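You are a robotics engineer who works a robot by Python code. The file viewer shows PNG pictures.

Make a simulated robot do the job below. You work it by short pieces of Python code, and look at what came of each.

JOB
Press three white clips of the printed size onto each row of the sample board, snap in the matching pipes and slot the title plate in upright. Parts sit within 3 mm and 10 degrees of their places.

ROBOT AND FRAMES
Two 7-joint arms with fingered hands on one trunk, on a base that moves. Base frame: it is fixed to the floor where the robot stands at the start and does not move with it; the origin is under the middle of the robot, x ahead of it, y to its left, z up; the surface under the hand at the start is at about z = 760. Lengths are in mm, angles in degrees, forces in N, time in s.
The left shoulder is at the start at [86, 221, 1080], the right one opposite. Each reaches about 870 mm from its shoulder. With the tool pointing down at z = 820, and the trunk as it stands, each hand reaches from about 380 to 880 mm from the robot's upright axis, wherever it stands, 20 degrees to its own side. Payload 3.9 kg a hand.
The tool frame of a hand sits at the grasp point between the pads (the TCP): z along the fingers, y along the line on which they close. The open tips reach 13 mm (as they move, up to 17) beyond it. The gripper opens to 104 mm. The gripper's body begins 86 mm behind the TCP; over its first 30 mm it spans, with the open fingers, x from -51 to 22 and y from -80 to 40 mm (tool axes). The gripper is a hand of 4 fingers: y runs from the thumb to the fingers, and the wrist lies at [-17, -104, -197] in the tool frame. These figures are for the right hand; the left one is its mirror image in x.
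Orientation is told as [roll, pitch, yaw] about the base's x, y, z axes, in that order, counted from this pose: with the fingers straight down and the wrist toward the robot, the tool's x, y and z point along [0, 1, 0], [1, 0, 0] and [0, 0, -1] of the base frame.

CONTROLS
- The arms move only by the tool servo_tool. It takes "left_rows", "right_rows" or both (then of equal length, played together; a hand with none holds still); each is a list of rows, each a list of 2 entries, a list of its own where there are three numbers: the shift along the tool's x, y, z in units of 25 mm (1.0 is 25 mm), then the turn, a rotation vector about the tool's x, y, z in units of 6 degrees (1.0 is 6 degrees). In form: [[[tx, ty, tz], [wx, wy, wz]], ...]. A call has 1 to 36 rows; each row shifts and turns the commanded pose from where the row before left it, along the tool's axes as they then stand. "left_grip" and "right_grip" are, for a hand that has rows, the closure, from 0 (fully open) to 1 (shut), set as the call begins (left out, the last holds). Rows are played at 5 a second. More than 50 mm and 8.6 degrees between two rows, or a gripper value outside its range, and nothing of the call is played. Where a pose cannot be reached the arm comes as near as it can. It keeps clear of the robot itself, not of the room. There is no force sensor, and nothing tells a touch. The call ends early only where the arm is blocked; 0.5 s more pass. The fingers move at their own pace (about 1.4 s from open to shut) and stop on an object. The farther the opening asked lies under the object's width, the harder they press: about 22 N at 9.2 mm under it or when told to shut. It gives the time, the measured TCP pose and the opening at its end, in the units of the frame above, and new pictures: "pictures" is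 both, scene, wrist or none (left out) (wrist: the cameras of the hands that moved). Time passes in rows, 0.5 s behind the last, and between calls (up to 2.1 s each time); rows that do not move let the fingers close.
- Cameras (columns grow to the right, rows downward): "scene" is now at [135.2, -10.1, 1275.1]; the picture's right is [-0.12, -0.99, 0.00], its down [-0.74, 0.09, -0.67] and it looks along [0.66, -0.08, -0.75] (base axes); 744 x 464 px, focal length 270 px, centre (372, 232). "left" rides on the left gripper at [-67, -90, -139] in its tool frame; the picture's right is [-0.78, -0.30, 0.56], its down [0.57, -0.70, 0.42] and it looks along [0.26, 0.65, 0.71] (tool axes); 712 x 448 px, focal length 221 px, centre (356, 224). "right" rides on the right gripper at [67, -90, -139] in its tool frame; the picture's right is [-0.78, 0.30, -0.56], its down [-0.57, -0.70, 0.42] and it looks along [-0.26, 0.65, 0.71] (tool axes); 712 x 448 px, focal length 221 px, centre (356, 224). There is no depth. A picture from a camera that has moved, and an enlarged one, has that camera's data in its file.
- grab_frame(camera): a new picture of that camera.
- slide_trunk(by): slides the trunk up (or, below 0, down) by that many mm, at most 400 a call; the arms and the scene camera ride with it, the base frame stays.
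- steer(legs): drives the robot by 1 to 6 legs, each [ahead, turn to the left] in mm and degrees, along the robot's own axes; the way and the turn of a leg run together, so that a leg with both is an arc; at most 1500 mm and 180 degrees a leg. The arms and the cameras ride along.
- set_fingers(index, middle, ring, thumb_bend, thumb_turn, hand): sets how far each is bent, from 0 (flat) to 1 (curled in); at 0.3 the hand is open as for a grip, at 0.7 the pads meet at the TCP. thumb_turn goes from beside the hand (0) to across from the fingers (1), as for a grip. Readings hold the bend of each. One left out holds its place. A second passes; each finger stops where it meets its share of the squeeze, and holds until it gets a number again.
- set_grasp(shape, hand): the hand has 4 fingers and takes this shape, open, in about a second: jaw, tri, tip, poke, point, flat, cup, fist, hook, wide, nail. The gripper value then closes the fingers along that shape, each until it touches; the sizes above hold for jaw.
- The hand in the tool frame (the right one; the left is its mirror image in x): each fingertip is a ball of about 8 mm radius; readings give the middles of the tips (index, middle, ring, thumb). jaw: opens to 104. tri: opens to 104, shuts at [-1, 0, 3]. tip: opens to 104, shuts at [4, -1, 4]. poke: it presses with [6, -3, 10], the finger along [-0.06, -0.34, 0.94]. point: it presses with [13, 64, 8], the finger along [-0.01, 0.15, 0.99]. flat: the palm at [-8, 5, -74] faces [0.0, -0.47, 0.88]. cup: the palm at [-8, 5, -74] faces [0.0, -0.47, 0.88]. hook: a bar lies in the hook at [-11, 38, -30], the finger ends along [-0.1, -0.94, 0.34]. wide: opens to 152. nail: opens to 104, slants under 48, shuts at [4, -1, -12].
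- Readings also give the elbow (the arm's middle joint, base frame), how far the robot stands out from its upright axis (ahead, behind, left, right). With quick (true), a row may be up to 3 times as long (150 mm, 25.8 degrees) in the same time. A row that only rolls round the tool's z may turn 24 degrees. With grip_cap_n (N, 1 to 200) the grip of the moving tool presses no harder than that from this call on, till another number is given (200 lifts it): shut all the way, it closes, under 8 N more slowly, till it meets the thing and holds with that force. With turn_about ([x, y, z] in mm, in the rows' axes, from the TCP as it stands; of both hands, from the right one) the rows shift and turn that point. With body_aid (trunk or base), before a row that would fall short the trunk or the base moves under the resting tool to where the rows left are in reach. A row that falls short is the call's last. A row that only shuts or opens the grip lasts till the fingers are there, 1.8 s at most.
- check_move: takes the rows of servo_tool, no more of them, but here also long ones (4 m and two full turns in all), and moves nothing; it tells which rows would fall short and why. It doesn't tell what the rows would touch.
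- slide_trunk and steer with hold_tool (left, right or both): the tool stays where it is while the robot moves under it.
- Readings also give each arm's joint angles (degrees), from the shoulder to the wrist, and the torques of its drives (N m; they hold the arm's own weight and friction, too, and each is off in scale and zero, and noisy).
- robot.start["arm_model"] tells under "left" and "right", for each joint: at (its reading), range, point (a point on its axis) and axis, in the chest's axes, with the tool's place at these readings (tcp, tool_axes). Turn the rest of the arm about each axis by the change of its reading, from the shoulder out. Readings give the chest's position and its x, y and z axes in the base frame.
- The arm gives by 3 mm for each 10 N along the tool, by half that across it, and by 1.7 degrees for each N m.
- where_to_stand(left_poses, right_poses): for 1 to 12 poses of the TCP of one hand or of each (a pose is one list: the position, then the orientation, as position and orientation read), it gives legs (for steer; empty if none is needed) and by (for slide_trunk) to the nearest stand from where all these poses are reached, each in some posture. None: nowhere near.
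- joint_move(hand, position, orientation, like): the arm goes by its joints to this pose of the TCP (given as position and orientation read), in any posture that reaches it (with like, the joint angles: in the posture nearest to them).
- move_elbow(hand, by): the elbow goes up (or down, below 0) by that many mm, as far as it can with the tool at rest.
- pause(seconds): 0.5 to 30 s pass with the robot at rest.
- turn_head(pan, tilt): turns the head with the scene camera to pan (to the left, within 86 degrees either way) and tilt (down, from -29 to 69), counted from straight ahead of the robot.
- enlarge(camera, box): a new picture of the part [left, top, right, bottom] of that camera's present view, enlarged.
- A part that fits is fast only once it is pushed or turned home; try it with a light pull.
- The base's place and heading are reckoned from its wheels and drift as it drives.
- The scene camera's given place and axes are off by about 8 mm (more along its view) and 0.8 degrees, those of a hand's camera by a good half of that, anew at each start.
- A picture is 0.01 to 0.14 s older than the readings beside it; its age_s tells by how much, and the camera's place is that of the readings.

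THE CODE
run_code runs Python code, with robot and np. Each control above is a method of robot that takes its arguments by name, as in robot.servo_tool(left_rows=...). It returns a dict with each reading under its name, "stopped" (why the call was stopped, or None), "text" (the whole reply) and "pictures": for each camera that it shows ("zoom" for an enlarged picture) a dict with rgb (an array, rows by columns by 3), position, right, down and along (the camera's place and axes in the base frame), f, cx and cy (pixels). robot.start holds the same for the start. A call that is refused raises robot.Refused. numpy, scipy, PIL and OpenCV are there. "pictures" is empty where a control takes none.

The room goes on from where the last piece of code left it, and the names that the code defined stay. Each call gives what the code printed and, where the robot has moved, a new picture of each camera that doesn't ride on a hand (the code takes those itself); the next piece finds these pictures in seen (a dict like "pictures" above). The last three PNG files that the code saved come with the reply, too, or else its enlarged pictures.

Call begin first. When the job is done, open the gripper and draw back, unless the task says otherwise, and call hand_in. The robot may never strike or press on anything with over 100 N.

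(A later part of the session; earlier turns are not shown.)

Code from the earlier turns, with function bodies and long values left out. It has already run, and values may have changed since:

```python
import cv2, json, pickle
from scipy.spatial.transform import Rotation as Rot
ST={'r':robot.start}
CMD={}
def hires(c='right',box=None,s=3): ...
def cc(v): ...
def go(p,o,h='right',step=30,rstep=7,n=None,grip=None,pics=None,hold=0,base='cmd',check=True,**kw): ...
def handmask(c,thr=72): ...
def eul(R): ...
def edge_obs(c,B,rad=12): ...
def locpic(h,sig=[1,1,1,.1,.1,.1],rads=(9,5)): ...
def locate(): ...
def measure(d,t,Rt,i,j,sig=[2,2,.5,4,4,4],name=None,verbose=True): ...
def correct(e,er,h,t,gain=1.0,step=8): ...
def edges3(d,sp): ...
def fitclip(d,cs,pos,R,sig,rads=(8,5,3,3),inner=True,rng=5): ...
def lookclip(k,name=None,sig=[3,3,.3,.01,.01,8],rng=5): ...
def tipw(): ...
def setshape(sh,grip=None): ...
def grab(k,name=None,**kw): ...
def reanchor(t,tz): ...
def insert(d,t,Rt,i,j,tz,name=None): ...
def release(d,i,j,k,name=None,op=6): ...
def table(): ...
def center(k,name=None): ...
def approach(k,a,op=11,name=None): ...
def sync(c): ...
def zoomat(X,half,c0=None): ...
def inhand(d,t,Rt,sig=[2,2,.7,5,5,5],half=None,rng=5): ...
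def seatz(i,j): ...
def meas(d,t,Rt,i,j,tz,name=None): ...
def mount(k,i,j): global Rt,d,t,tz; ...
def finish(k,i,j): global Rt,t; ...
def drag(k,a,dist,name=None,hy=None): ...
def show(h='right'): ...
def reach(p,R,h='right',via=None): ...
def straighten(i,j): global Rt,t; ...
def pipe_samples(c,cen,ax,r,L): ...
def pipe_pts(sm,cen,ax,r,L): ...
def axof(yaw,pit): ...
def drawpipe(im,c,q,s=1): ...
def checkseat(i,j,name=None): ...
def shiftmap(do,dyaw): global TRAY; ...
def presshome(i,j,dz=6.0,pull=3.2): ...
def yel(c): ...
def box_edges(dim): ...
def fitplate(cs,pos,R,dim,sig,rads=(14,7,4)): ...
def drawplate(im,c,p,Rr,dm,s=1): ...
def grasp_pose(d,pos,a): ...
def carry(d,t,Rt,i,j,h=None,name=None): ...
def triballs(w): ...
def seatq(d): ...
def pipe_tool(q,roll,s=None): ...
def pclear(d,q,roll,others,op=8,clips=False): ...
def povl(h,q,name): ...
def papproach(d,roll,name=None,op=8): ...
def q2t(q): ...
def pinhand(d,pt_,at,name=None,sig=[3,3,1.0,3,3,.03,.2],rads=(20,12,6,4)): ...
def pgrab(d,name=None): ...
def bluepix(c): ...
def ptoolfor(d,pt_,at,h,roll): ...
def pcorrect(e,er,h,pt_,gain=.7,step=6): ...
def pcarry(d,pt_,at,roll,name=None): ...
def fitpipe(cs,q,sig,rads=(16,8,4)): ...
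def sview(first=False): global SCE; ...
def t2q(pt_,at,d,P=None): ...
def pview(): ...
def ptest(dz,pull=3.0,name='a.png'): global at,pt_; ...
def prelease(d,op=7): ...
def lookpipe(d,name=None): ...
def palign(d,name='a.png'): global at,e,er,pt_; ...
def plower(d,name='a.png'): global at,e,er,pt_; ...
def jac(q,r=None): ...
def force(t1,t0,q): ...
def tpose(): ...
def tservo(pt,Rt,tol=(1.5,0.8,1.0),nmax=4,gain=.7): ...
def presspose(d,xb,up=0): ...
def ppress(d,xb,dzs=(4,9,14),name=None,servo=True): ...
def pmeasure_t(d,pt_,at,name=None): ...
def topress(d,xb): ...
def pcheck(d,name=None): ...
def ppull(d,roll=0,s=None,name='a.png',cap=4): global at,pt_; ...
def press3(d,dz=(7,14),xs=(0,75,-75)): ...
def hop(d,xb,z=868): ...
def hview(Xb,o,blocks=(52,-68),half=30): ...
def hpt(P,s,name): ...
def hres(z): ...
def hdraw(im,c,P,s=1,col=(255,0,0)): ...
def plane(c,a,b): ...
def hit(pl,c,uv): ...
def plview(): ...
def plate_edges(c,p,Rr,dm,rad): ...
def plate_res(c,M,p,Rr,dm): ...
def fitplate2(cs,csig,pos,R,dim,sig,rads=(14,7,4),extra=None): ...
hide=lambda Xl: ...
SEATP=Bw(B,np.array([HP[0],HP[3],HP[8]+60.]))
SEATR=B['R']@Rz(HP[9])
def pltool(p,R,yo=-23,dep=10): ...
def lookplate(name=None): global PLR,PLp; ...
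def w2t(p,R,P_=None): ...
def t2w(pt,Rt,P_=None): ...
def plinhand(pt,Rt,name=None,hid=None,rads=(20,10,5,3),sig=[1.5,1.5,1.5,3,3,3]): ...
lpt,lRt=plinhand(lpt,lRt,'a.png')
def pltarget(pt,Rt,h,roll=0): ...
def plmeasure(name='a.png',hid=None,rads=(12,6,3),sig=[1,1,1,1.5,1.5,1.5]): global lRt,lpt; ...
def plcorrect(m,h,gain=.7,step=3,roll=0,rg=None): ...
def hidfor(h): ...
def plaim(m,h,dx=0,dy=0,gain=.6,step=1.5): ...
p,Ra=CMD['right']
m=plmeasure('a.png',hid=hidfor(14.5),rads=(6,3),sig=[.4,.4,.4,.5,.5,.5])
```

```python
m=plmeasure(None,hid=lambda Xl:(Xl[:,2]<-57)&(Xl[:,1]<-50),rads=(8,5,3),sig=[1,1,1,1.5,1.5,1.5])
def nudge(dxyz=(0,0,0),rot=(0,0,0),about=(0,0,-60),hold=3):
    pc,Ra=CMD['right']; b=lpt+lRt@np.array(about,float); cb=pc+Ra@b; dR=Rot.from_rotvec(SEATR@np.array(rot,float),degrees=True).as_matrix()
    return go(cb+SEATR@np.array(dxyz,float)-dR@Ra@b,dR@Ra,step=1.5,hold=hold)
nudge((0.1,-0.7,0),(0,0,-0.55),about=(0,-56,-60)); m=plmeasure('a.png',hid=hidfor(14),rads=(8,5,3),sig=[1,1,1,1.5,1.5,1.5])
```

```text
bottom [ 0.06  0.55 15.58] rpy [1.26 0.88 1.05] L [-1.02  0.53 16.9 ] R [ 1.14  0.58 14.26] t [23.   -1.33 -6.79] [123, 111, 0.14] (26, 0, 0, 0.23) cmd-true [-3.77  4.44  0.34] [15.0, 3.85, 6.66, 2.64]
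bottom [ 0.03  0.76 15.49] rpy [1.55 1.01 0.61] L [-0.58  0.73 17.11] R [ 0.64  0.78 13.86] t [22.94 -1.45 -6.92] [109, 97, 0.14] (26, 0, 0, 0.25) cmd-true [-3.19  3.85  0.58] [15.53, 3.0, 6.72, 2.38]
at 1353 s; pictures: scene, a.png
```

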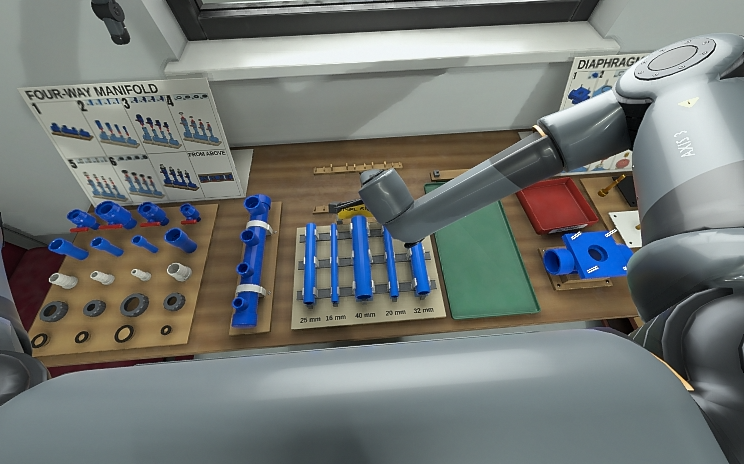

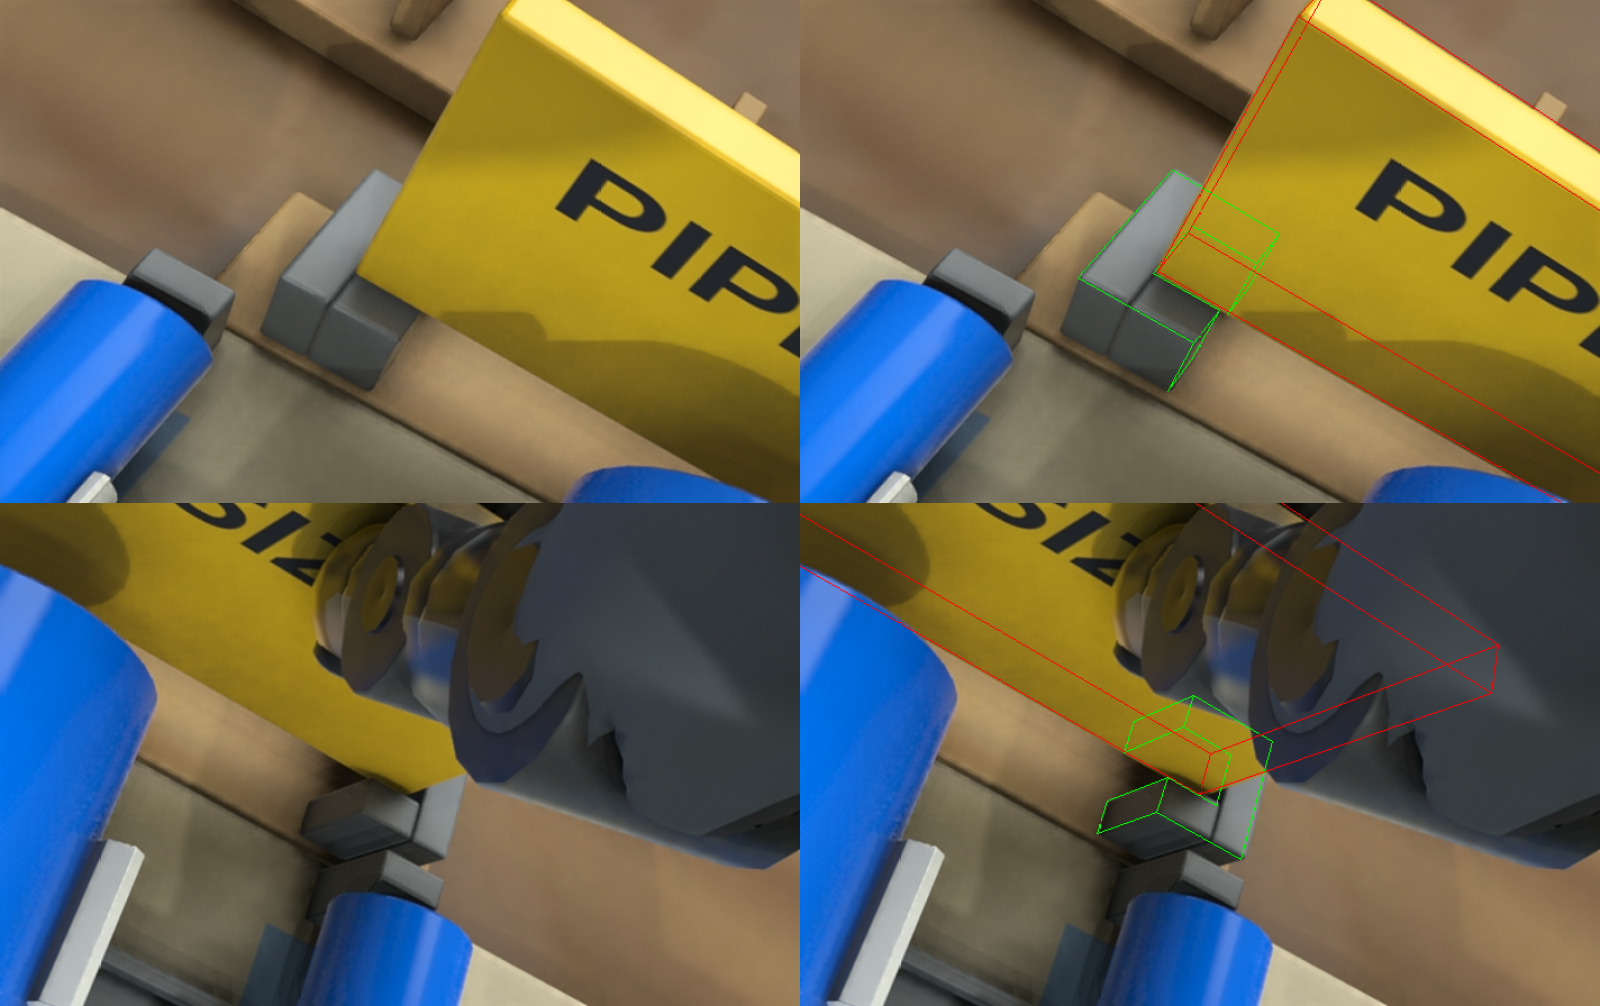

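```python
for n in range(4):
    nudge((0.25,-0.7,0),(0,0,-0.35),about=(0,-56,-60)); m=plmeasure('a.png',hid=hidfor(14),rads=(8,5,3),sig=[1,1,1,1.5,1.5,1.5])
    Lz=m[0][2]+60*np.sin(np.radians(m[1][0]))
    if Lz<16.2: print('in'); break
show()
```

```text
bottom [ 0.15 -0.06 15.43] rpy [1.75 0.85 0.51] L [-0.36 -0.09 17.26] R [ 0.66 -0.03 13.59] t [22.89 -1.47 -7.04] [109, 97, 0.15] (26, 0, 0, 0.24) cmd-true [-2.77  4.17  0.76] [15.41, 3.67, 6.66, 2.34]
bottom [ 1.21 -0.7  15.29] rpy [1.96 1.04 0.16] L [ 1.09 -0.73 17.34] R [ 1.34 -0.66 13.24] t [22.84 -1.62 -7.27] [110, 109, 0.13] (25, 0, 0, 0.16) cmd-true [-3.55  4.18  1.12] [15.35, 3.89, 6.65, 2.26]
bottom [ 1.27 -0.75 15.09] rpy [ 1.95  1.2  -0.01] L [ 1.33 -0.79 17.13] R [ 1.21 -0.72 13.04] t [22.83 -1.81 -7.35] [111, 110, 0.14] (25, 0, 0, 0.29) cmd-true [-3.22  3.54  1.43] [15.69, 3.45, 6.58, 2.2]
bottom [ 1.97 -0.7  15.97] rpy [ 2.52  0.89 -0.75] L [ 2.8  -0.77 18.6 ] R [ 1.14 -0.64 13.34] t [22.8  -1.76 -7.53] [111, 109, 0.12] (26, 0, 0, 0.26) cmd-true [-2.88  3.4   0.75] [15.43, 3.8, 6.58, 2.23]
t 1356.7 right [631.9  54.6 842.9] [ 1.2 -2.3  5. ] w 0.5 q [80.8, 47.8, -114.0, 120.9, 22.1, -66.7, 122.2] elb [520.1, -273.4, 1213.4]
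at 1357 s; pictures: scene, a.png
```

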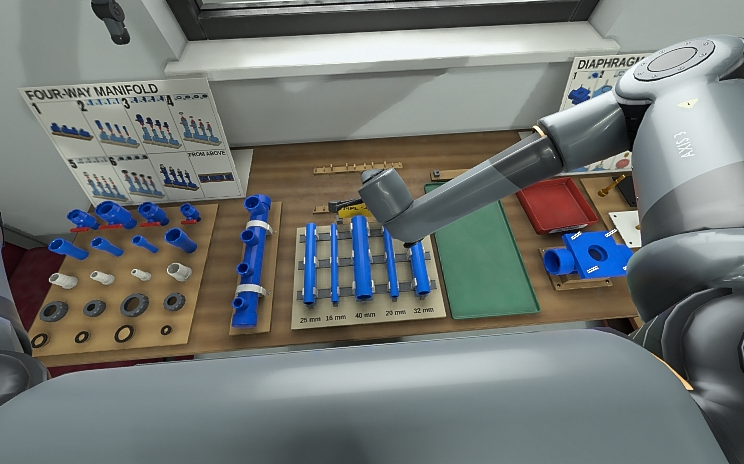

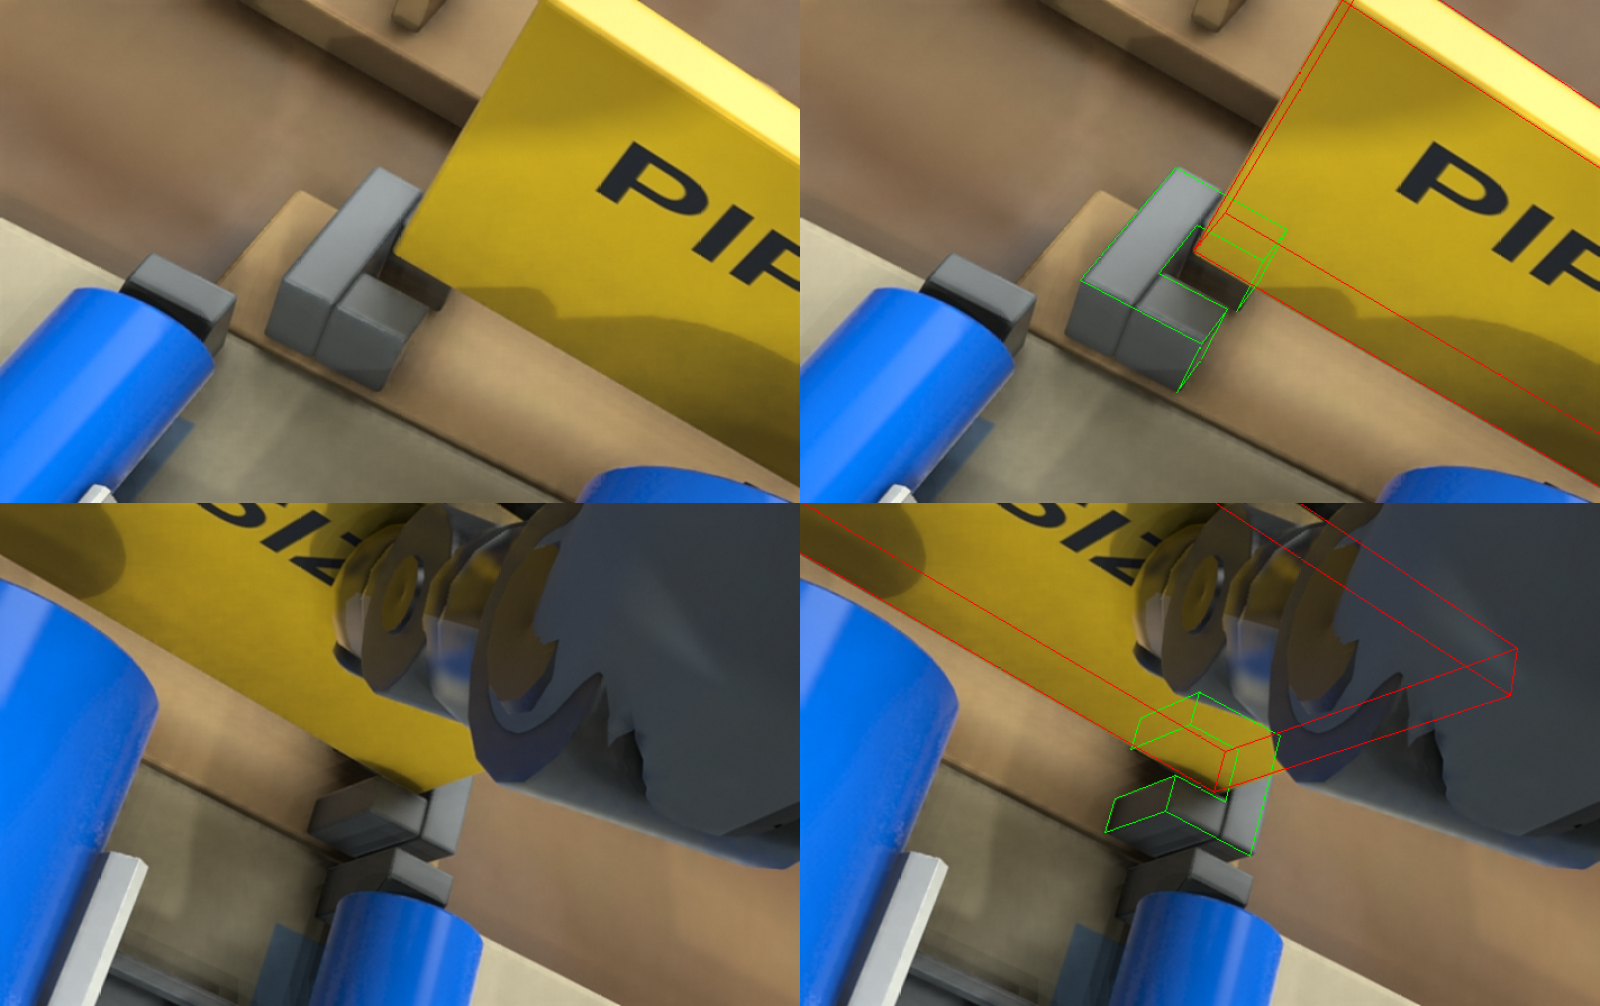

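```python
def corners(m): return [((m[2]+m[3]@[0,s*60,-60.])-(SEATP+SEATR@[0,s*60,-60.]))@SEATR for s in(1,-1)]
def aimc(m,Lt,Rt,gain=.65,gz=.9,pitch=True):
    Lc,Rc_=corners(m); dL=(np.array(Lt)-Lc)*[gain,gain,gz]; dRr=(np.array(Rt)-Rc_)*[gain,gain,gz]
    return nudge((dL+dRr)/2,(np.degrees((dL[2]-dRr[2])/120),-m[1][1]*gain*.5 if pitch else 0,-np.degrees((dL[0]-dRr[0])/120)))
ms=lambda name=None,h=13: plmeasure(name,hid=hidfor(h),rads=(8,5,3),sig=[1,1,1,1.5,1.5,1.5])
for n in range(6):
    aimc(m,(.55,-.25,17.8),(.6,-.25,13.5)); m=ms(); Lc,Rc_=corners(m)
    if abs(Lc[0]-.55)<.3 and abs(Lc[1]+.25)<.3: break
aimc(m,(.55,-.25,14.5),(.6,-.25,13.5),gain=.4,gz=1); m=ms('a.png'); show()
```

```text
bottom [ 2.43 -0.08 15.83] rpy [ 2.04  0.07 -1.83] L [ 4.34 -0.15 17.96] R [ 0.51 -0.01 13.69] t [23.01 -1.46 -7.75] [111, 109, 0.1] (25, 0, 0, 0.34) cmd-true [-3.3   3.16  0.78] [15.12, 2.96, 6.65, 2.49]
bottom [ 0.53 -0.75 15.75] rpy [1.73 0.02 0.1 ] L [ 0.42 -0.78 17.56] R [ 0.63 -0.72 13.94] t [22.9  -1.77 -7.48] [111, 100, 0.14] (25, 0, 0, 0.28) cmd-true [-2.92  3.32  0.42] [16.18, 4.04, 6.86, 2.55]
bottom [ 0.6  -0.77 15.9 ] rpy [1.77 0.1  0.06] L [ 0.54 -0.8  17.76] R [ 0.66 -0.74 14.05] t [22.9  -1.73 -7.48] [111, 100, 0.15] (25, 0, 0, 0.28) cmd-true [-3.04  3.43  0.05] [15.48, 3.8, 6.72, 2.26]
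bottom [ 0.93 -0.71 14.44] rpy [1.68 0.09 0.11] L [ 0.82 -0.74 16.2 ] R [ 1.04 -0.69 12.68] t [22.92 -1.79 -7.28] [108, 97, 0.18] (25, 0, 0, 0.34) cmd-true [-3.44  3.3   1.16] [15.85, 3.51, 6.83, 2.35]
bottom [ 1.2  -0.75 16.49] rpy [ 2.29 -0.03  0.07] L [ 1.13 -0.8  18.89] R [ 1.27 -0.7  14.1 ] t [22.94 -1.74 -7.22] [110, 109, 0.12] (26, 0, 0, 0.36) cmd-true [-3.9   3.87  0.22] [15.22, 3.1, 6.6, 2.25]
bottom [ 0.17 -0.72 14.94] rpy [1.42 0.   0.09] L [ 0.07 -0.74 16.43] R [ 0.26 -0.71 13.46] t [22.96 -1.75 -7.16] [103, 96, 0.13] (25, 0, 0, 0.18) cmd-true [-3.29  3.62  0.78] [15.71, 3.72, 6.81, 2.53]
bottom [ 0.43 -0.47 14.14] rpy [0.86 0.2  0.06] L [ 0.37 -0.48 15.04] R [ 0.5  -0.47 13.24] t [22.98 -1.71 -7.06] [103, 96, 0.16] (25, 0, 0, 0.15) cmd-true [-3.57  3.88  0.76] [15.88, 3.89, 6.78, 2.57]
t 1363.3 right [630.4  56.6 841.1] [ 0.7 -2.7  6.6] w 0.1 q [80.8, 47.2, -114.9, 120.5, 20.7, -66.2, 121.8] elb [524.7, -269.4, 1214.2]
at 1363 s; pictures: scene, a.png
```

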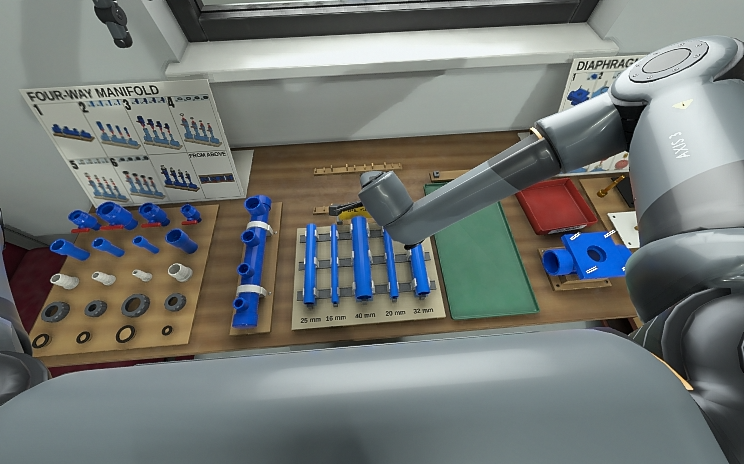

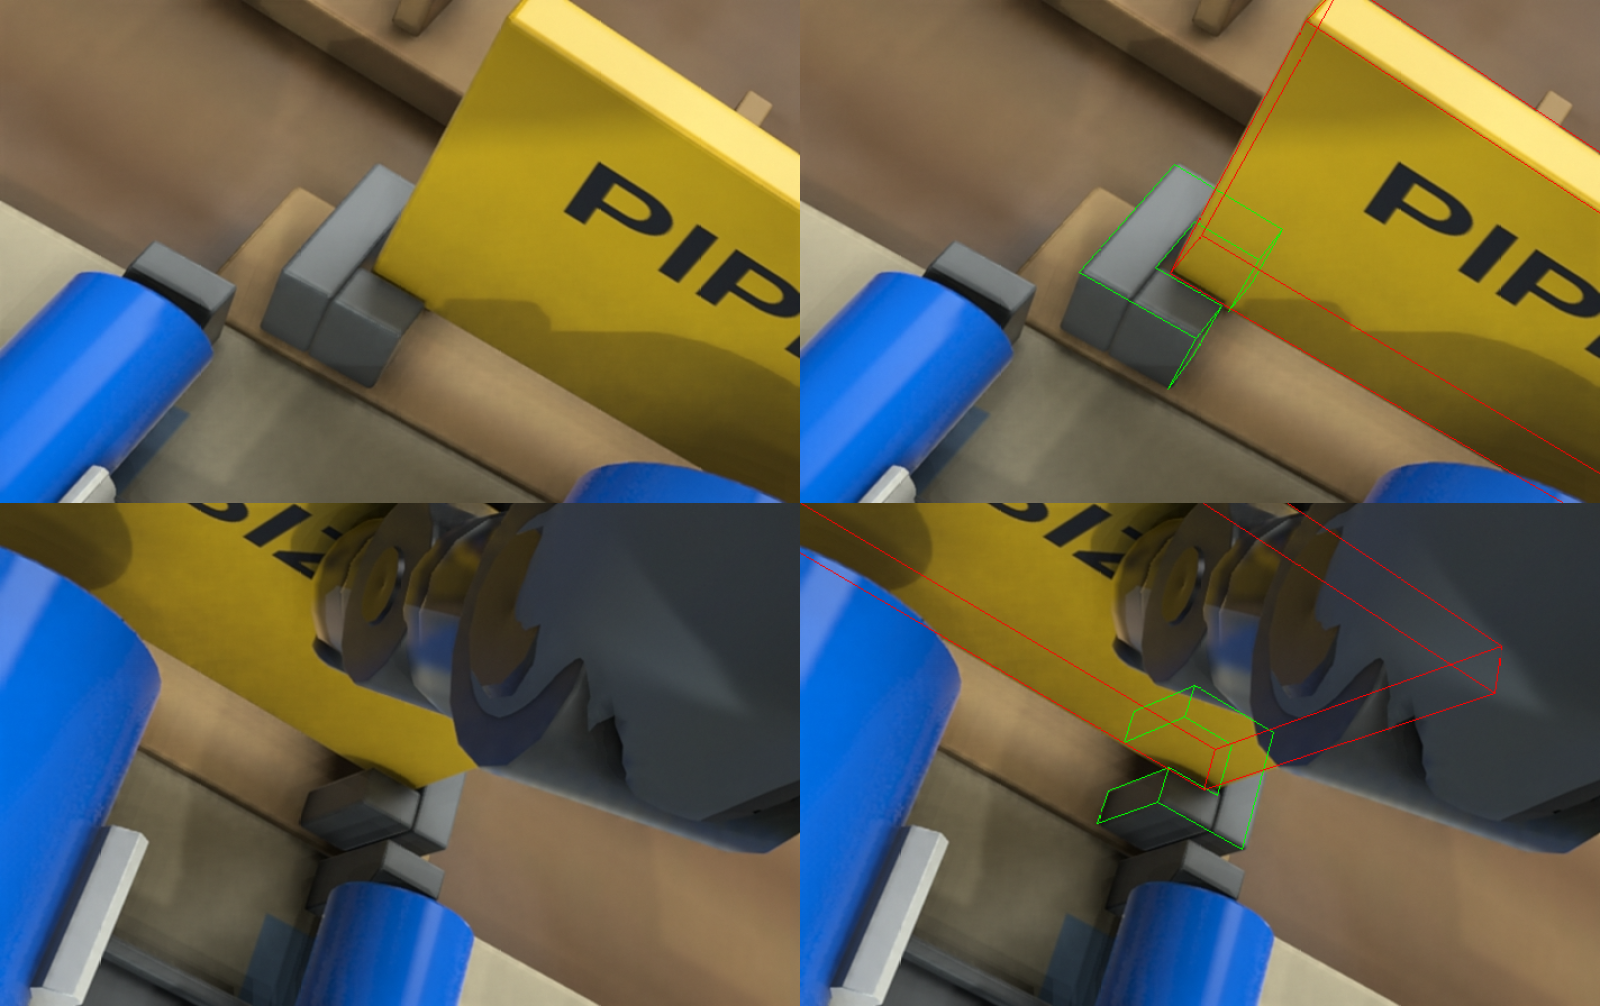

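```python
def plview():
    h=cc(hires('right',[180,130,537,428],3)); sync(h); a=h['rgb'].astype(int)
    h['mask']=(handmask(h,45)&(yel(h)<0.21))|(cv2.dilate(((a[...,2]-a[...,0])>70).astype(np.uint8),np.ones((11,11),np.uint8))>0); return h
for h in (10.5,6.5,3,0.3):
    aimc(m,(.55,-.15,h),(.55,-.15,h),gain=.5,gz=.95); m=ms('a.png',h=h)
    if m[0][2]>h+2: print('stuck'); break
show()
```

```text
bottom [ 0.41 -0.46 10.27] rpy [-0.27 -0.22  0.12] L [ 0.28 -0.46  9.99] R [ 0.53 -0.46 10.56] t [23.01 -1.59 -6.89] [88, 87, 0.13] (25, 0, 0, 0.33) cmd-true [-3.04  3.83  0.86] [15.66, 3.94, 6.77, 2.48]
bottom [ 0.87 -0.8   7.03] rpy [-0.19 -0.04  0.07] L [ 0.79 -0.8   6.83] R [ 0.94 -0.8   7.22] t [23.   -1.56 -6.84] [82, 82, 0.14] (25, 0, 0, 0.39) cmd-true [-3.55  4.1   0.39] [15.85, 3.36, 6.67, 2.54]
bottom [ 0.27 -0.16  3.53] rpy [-0.18  0.62 -0.09] L [ 0.36 -0.16  3.34] R [ 0.18 -0.16  3.72] t [23.08 -1.58 -6.86] [77, 77, 0.23] (25, 0, 0, 0.23) cmd-true [-3.76  3.63  0.14] [16.01, 3.56, 6.78, 2.53]
bottom [-0.22  0.34  0.29] rpy [-0.11  0.49 -0.12] L [-0.1   0.34  0.17] R [-0.35  0.34  0.41] t [23.21 -1.62 -6.85] [74, 71, 0.15] (25, 0, 0, 0.27) cmd-true [-3.1   3.21  0.42] [15.8, 3.87, 6.68, 2.55]
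t 1368.5 right [629.4  59.3 826.8] [ 0.4 -2.9  6.7] w 0.1 q [79.1, 45.7, -115.1, 118.5, 19.3, -66.3, 122.3] elb [525.0, -266.3, 1206.0]
at 1369 s; pictures: scene, a.png
```

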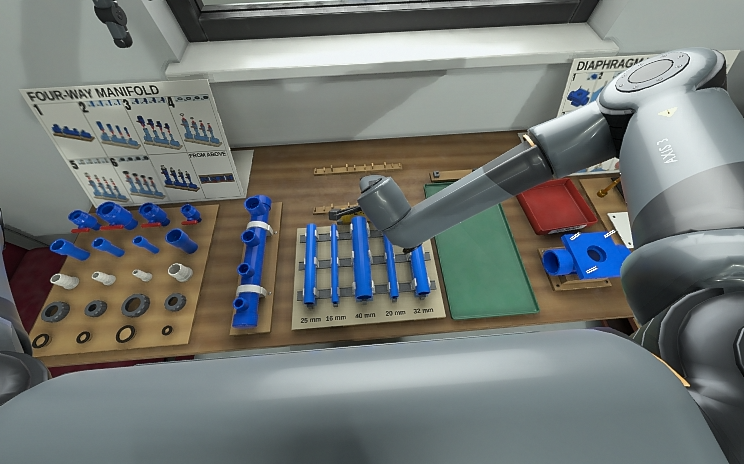

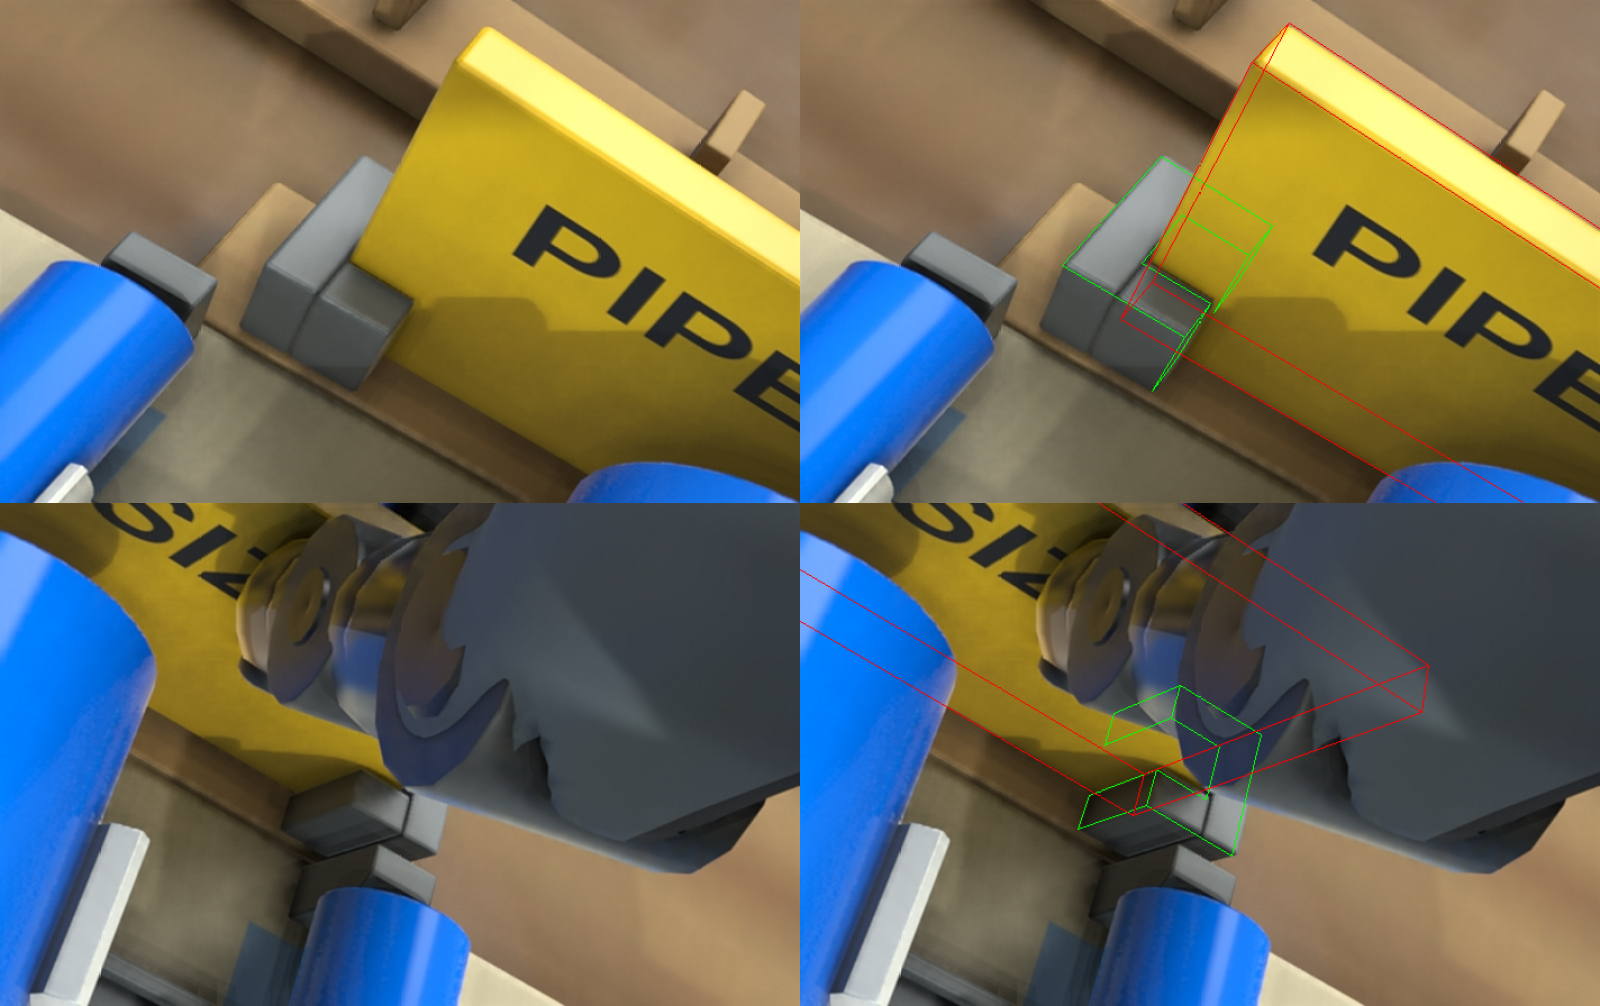

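```python
t0=ST['r']['right_joint torques']; p,Ra=CMD['right']; p=p+SEATR@[.3,-.2,0]
Ft=lambda r: round(force(r['right_joint torques'][:4],t0[:4],r['right_joint angles'])[1],1)
for dz in (-3,-6.5):
    r=go(p+[0,0,dz],Ra,step=1.5,hold=3); m=ms(None,h=0); print(' dz',dz,'F',Ft(r))
go(p+[0,0,-2.5],Ra,step=2,hold=2)
for dz in (-1,0,0.8,1.6):
    r=go(p+[0,0,dz],Ra,step=1.5,hold=3); m=ms(None,h=0); F=Ft(r); print(' dz',dz,'F',F)
    if F>3.5 or m[0][2]>1.3: break
m=ms('a.png',h=0); show()
```

```text
bottom [ 0.11  0.23 -0.63] rpy [-0.26  0.36 -0.17] L [ 0.29  0.22 -0.9 ] R [-0.06  0.23 -0.36] t [23.17 -1.54 -6.91] [75, 71, 0.15] (25, 0, 0, 0.16) cmd-true [-2.89  2.97 -1.62] [14.41, 3.16, 5.81, 2.45]
 dz -3 F -3.1
bottom [ 0.18  0.14 -0.69] rpy [-0.31  0.34 -0.22] L [ 0.41  0.14 -1.01] R [-0.04  0.14 -0.36] t [23.35 -1.36 -7.09] [75, 69, 0.21] (26, 0, 0, 0.33) cmd-true [-2.85  3.15 -4.81] [11.85, 2.73, 3.63, 1.98]
 dz -6.5 F -9.3
bottom [ 0.59 -0.2  -0.61] rpy [-0.25  0.69 -0.29] L [ 0.89 -0.2  -0.87] R [ 0.29 -0.2  -0.35] t [23.22 -1.32 -7.11] [76, 71, 0.21] (25, 0, 0, 0.25) cmd-true [-3.55  3.37  0.58] [15.2, 3.26, 6.34, 2.32]
 dz -1 F -1.4
bottom [0.78 0.2  0.1 ] rpy [ 0.19  0.67 -0.07] L [0.86 0.2  0.3 ] R [ 0.71  0.2  -0.1 ] t [23.08 -1.3  -7.06] [75, 72, 0.24] (25, 0, 0, 0.26) cmd-true [-3.7   3.25  0.84] [15.6, 3.72, 6.84, 2.39]
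 dz 0 F -0.1
bottom [ 0.85 -0.48  0.82] rpy [0.48 0.74 0.03] L [ 0.83 -0.48  1.32] R [ 0.88 -0.48  0.32] t [23.03 -1.29 -7.04] [76, 74, 0.24] (26, 0, 0, 0.17) cmd-true [-3.94  4.16  0.89] [15.66, 3.19, 6.77, 2.36]
 dz 0.8 F -0.3
bottom [ 0.44 -0.36  1.72] rpy [ 0.53  0.49 -0.35] L [ 0.81 -0.36  2.27] R [ 0.07 -0.36  1.17] t [23.03 -1.18 -7.07] [75, 73, 0.2] (26, 0, 0, 0.34) cmd-true [-3.15  4.2   0.84] [15.54, 3.21, 6.67, 2.56]
 dz 1.6 F -0.5
bottom [ 0.41 -0.39  1.73] rpy [ 0.44  0.52 -0.41] L [ 0.84 -0.39  2.19] R [-0.02 -0.38  1.27] t [23.1  -1.17 -7.08] [75, 71, 0.24] (26, 0, 0, 0.35) cmd-true [-3.14  4.2   0.83] [15.54, 3.21, 6.67, 2.56]
t 1375.8 right [628.7  57.8 829.4] [ 0.4 -2.8  6.7] w 0.7 q [79.0, 46.0, -114.8, 118.7, 19.3, -66.4, 122.0] elb [522.1, -268.5, 1205.1]
at 1376 s; pictures: scene, a.png
```

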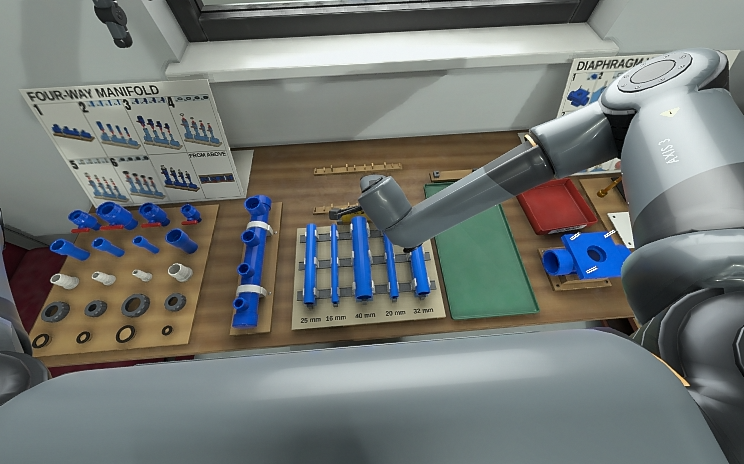

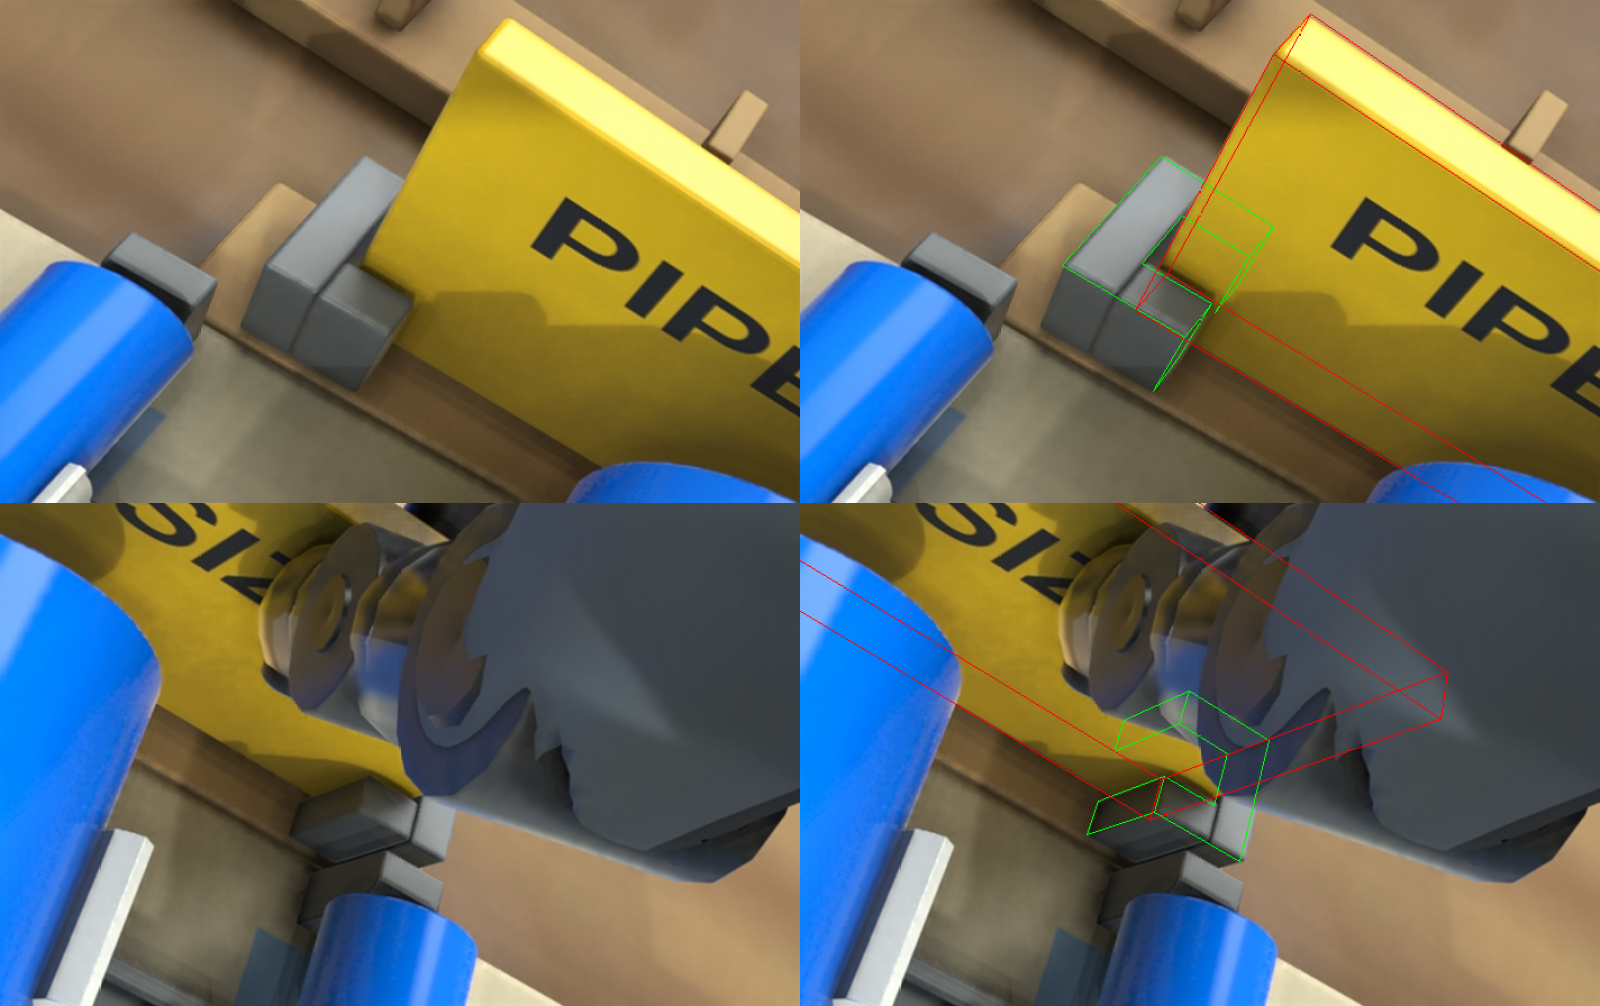

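```python
for dz in (-3,-7.5,-11.5):
    r=go(p+[0,0,dz],Ra,step=1.5,hold=3); m=ms(None,h=0); print(' dz',dz,'F',Ft(r),r['right_gripper_width'])
zs_=m[4][0][2]+0.6-p[2]; print('neutral dz',zs_)
go(p+[0,0,zs_-1.5],Ra,step=2,hold=2)
for dz in (-.3,0.6,1.4,2.2):
    r=go(p+[0,0,zs_+dz],Ra,step=1.5,hold=3); m=ms(None,h=0); F=Ft(r); print(' dz',dz,'F',F)
    if F>3.5 or m[0][2]>0.8: break
m=ms('a.png',h=0); show()
```

```text
bottom [ 0.55 -0.53 -0.7 ] rpy [-0.23  0.28 -0.44] L [ 1.01 -0.53 -0.94] R [ 0.08 -0.52 -0.46] t [23.29 -1.18 -7.09] [75, 70, 0.25] (26, 0, 0, 0.22) cmd-true [-3.02  3.84 -1.33] [14.47, 3.17, 5.8, 2.39]
 dz -3 F -3.0 0.7
bottom [ 0.79 -0.3  -1.18] rpy [-0.1   0.5  -0.32] L [ 1.13 -0.3  -1.29] R [ 0.45 -0.3  -1.07] t [23.02 -1.01 -7.2 ] [76, 75, 0.18] (26, 0, 0, 0.24) cmd-true [-3.31  3.43 -5.21] [11.95, 2.64, 3.47, 2.39]
 dz -7.5 F -9.3 1.0
bottom [ 0.95 -0.22 -1.44] rpy [-0.16  0.48 -0.31] L [ 1.28 -0.22 -1.6 ] R [ 0.62 -0.22 -1.27] t [23.02 -0.82 -7.34] [76, 75, 0.2] (26, 0, 0, 0.29) cmd-true [-3.28  3.28 -8.8 ] [8.55, 1.61, 1.02, 1.97]
 dz -11.5 F -17.0 0.3
neutral dz -2.104435704242178
bottom [ 0.46 -0.44 -0.87] rpy [ 0.03  0.32 -0.28] L [ 0.76 -0.44 -0.84] R [ 0.17 -0.43 -0.9 ] t [23.03 -1.06 -7.06] [73, 72, 0.2] (26, 0, 0, 0.3) cmd-true [-2.86  3.77 -0.56] [13.98, 2.62, 5.71, 2.14]
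 dz -0.3 F -4.0
bottom [ 0.33 -0.42 -0.75] rpy [ 0.08  0.61 -0.39] L [ 0.74 -0.43 -0.67] R [-0.08 -0.42 -0.83] t [23.01 -1.08 -7.06] [73, 72, 0.2] (26, 0, 0, 0.3) cmd-true [-3.03  3.77  0.22] [14.91, 2.87, 6.32, 2.37]
 dz 0.6 F -1.9
bottom [ 0.31 -0.39 -0.72] rpy [ 0.07  0.64 -0.36] L [ 0.7  -0.39 -0.65] R [-0.07 -0.39 -0.8 ] t [23.01 -1.06 -7.06] [74, 73, 0.2] (26, 0, 0, 0.3) cmd-true [-3.03  3.73  0.99] [15.04, 3.23, 6.33, 2.51]
 dz 1.4 F -1.6
bottom [ 0.24 -0.87  0.26] rpy [-0.55  0.58 -0.34] L [ 0.59 -0.87 -0.32] R [-0.1  -0.87  0.83] t [23.05 -1.2  -6.95] [75, 74, 0.26] (26, 0, 0, 0.3) cmd-true [-3.02  3.61  0.66] [15.61, 3.27, 6.67, 2.41]
 dz 2.2 F -0.5
bottom [ 0.23 -0.87  0.24] rpy [-0.57  0.59 -0.36] L [ 0.6  -0.88 -0.36] R [-0.14 -0.87  0.84] t [23.06 -1.19 -6.94] [75, 74, 0.26] (26, 0, 0, 0.3) cmd-true [-3.01  3.61  0.66] [15.61, 3.27, 6.67, 2.41]
t 1385.0 right [629.1  57.8 826.8] [ 0.3 -3.1  6.7] w 0.4 q [81.0, 46.4, -115.5, 119.9, 20.4, -66.3, 122.4] elb [524.8, -269.4, 1202.0]
at 1385 s; pictures: scene, a.png
```

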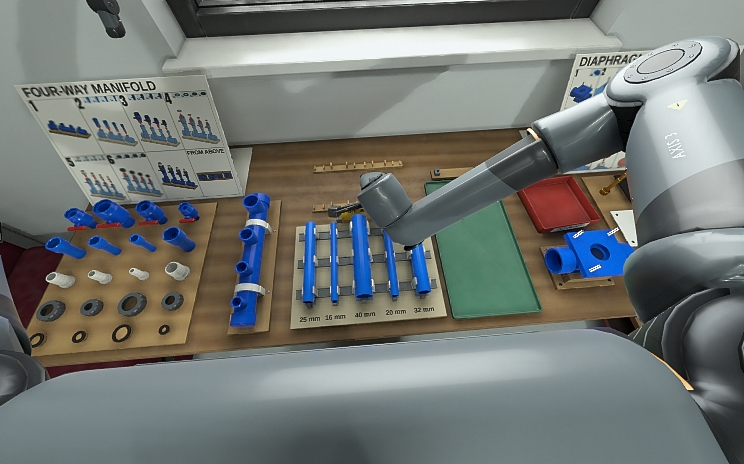

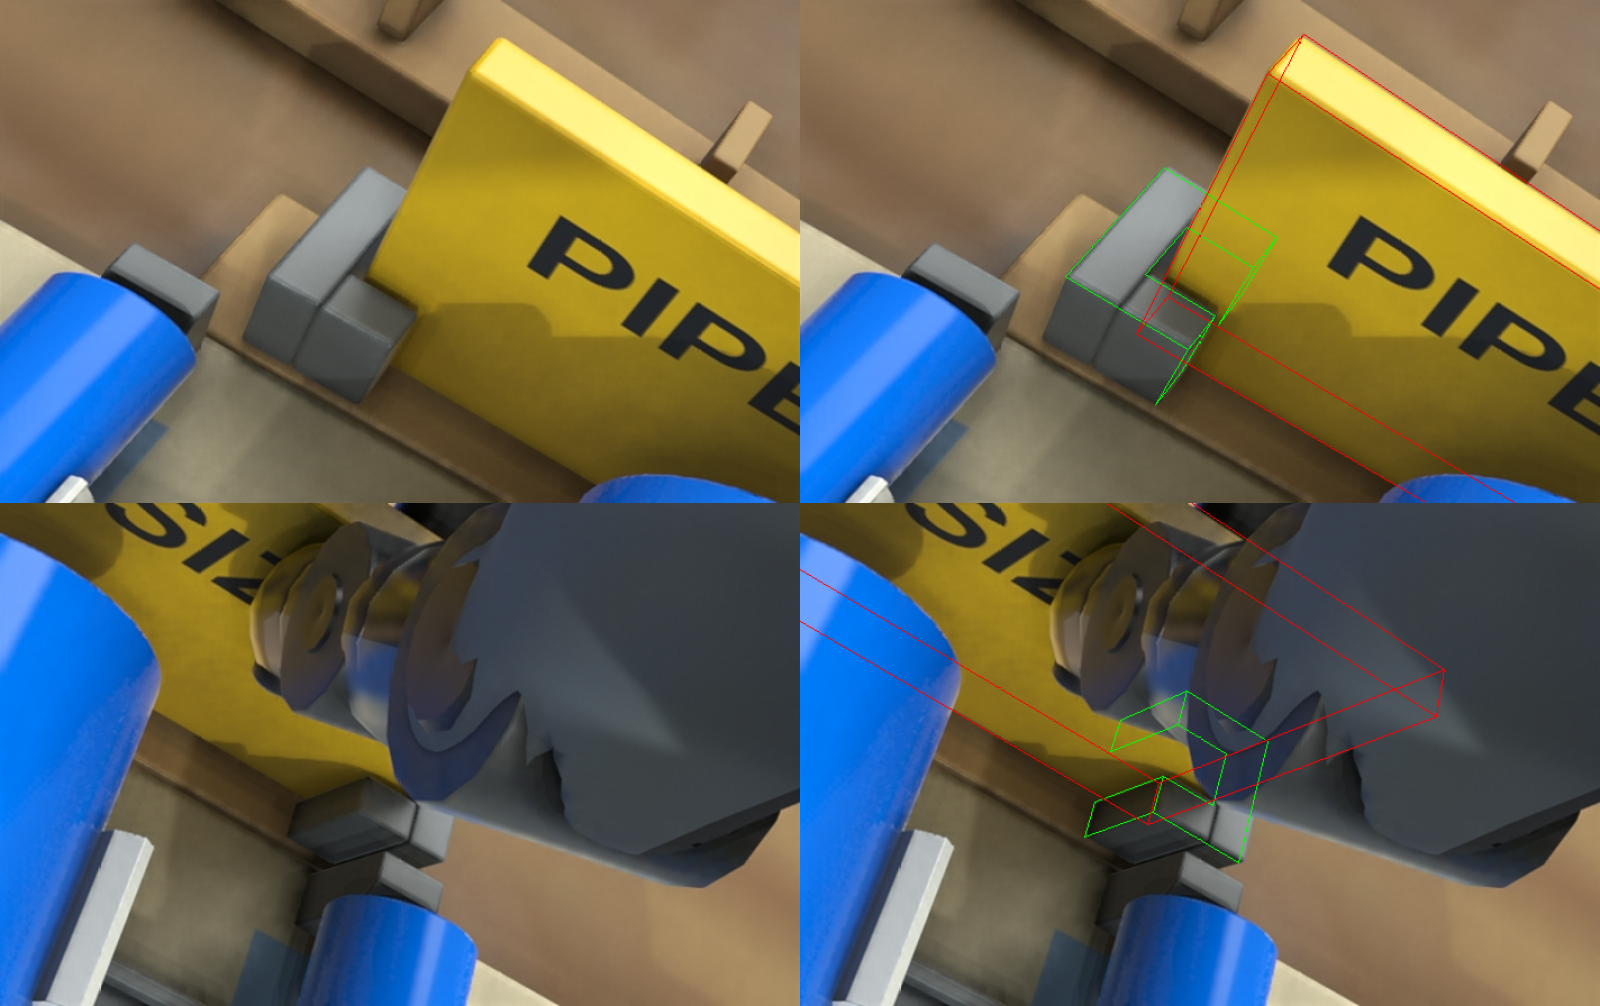

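```python
p=p+SEATR@[0,.5,0]
for dz in (-3,-9,-14,-17.5):
    r=go(p+[0,0,dz],Ra,step=2,hold=3); m=ms(None,h=0); print(' dz',dz,'F',Ft(r),r['right_gripper_width'])
    if lpt[2]<-10: break
zs_=-2.1+(lpt[2]+7.1); print('neutral dz',zs_)
go(p+[0,0,zs_-1.5],Ra,step=2,hold=2)
for dz in (0.3,1.4,2.4,3.2):
    r=go(p+[0,0,zs_+dz],Ra,step=1.5,hold=3); m=ms(None,h=0); F=Ft(r); print(' dz',dz,'F',F)
    if F>3.5 or m[0][2]>0.5: break
m=ms('a.png',h=0); show()
```

```text
bottom [ 0.36 -0.24 -0.88] rpy [ 0.02  0.53 -0.41] L [ 0.79 -0.25 -0.86] R [-0.07 -0.24 -0.89] t [22.98 -0.94 -7.05] [75, 73, 0.16] (26, 0, 0, 0.24) cmd-true [-2.88  4.01 -1.14] [14.46, 3.04, 5.79, 2.41]
 dz -3 F -3.1 0.5
bottom [ 0.62 -0.06 -1.35] rpy [-0.08  0.97 -0.43] L [ 1.06 -0.06 -1.43] R [ 0.17 -0.06 -1.26] t [22.88 -0.7  -7.27] [75, 75, 0.18] (26, 0, 0, 0.15) cmd-true [-3.35  3.56 -6.43] [11.02, 1.61, 2.98, 2.44]
 dz -9 F -11.4 0.8
bottom [ 0.84  0.03 -1.88] rpy [-0.1   1.32 -0.41] L [ 1.27  0.02 -1.98] R [ 0.41  0.03 -1.77] t [22.79 -0.13 -7.71] [74, 73, 0.18] (26, 0, 0, 0.29) cmd-true [ -3.4    3.34 -10.41] [7.32, 0.52, 0.1, 2.15]
 dz -14 F -20.0 1.4
bottom [ 1.48  0.2  -3.14] rpy [-0.17  1.4  -0.54] L [ 2.04  0.2  -3.32] R [ 0.93  0.21 -2.96] t [22.61  0.85 -8.39] [73, 73, 0.16] (26, 0, 0, 0.28) cmd-true [ -3.17   2.93 -11.92] [5.96, -0.03, -0.61, 1.86]
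 dz -17.5 F -22.8 1.5
neutral dz -3.390958371737226
bottom [ 0.95 -0.65 -1.46] rpy [ 0.08  2.04 -0.34] L [ 1.31 -0.66 -1.38] R [ 0.58 -0.65 -1.55] t [22.64  0.37 -8.01] [74, 74, 0.19] (26, 0, 0, 0.34) cmd-true [-3.78  4.05  0.37] [15.53, 3.55, 6.63, 2.32]
 dz 0.3 F -0.5
bottom [ 1.1  -0.37 -0.24] rpy [ 0.16  1.57 -0.42] L [ 1.55 -0.37 -0.07] R [ 0.65 -0.37 -0.41] t [22.62  0.39 -7.97] [75, 74, 0.18] (26, 0, 0, 0.37) cmd-true [-3.41  3.87  0.18] [15.57, 3.31, 6.66, 2.37]
 dz 1.4 F -0.5
bottom [ 0.83 -0.27  0.48] rpy [ 0.21  1.2  -0.31] L [ 1.16 -0.27  0.69] R [ 0.51 -0.27  0.26] t [22.64  0.32 -7.86] [75, 75, 0.17] (26, 0, 0, 0.19) cmd-true [-2.81  3.91  0.37] [15.33, 3.21, 6.59, 2.44]
 dz 2.4 F -0.9
bottom [ 1.   -0.27  1.29] rpy [ 0.12  1.35 -0.44] L [ 1.47 -0.27  1.42] R [ 0.53 -0.27  1.17] t [22.66  0.38 -7.9 ] [74, 74, 0.18] (25, 0, 0, 0.2) cmd-true [-3.07  3.81  0.38] [15.42, 3.47, 6.64, 2.46]
 dz 3.2 F -0.7
bottom [ 0.99 -0.27  1.26] rpy [ 0.12  1.34 -0.45] L [ 1.47 -0.28  1.39] R [ 0.52 -0.27  1.14] t [22.67  0.37 -7.88] [75, 75, 0.23] (25, 0, 0, 0.21) cmd-true [-3.06  3.82  0.39] [15.42, 3.47, 6.64, 2.46]
t 1395.5 right [629.9  58.9 828.1] [ 0.4 -2.9  6.7] w 1.0 q [81.1, 46.4, -115.5, 119.9, 20.5, -66.3, 122.5] elb [526.4, -266.4, 1203.8]
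at 1396 s; pictures: scene, a.png
```

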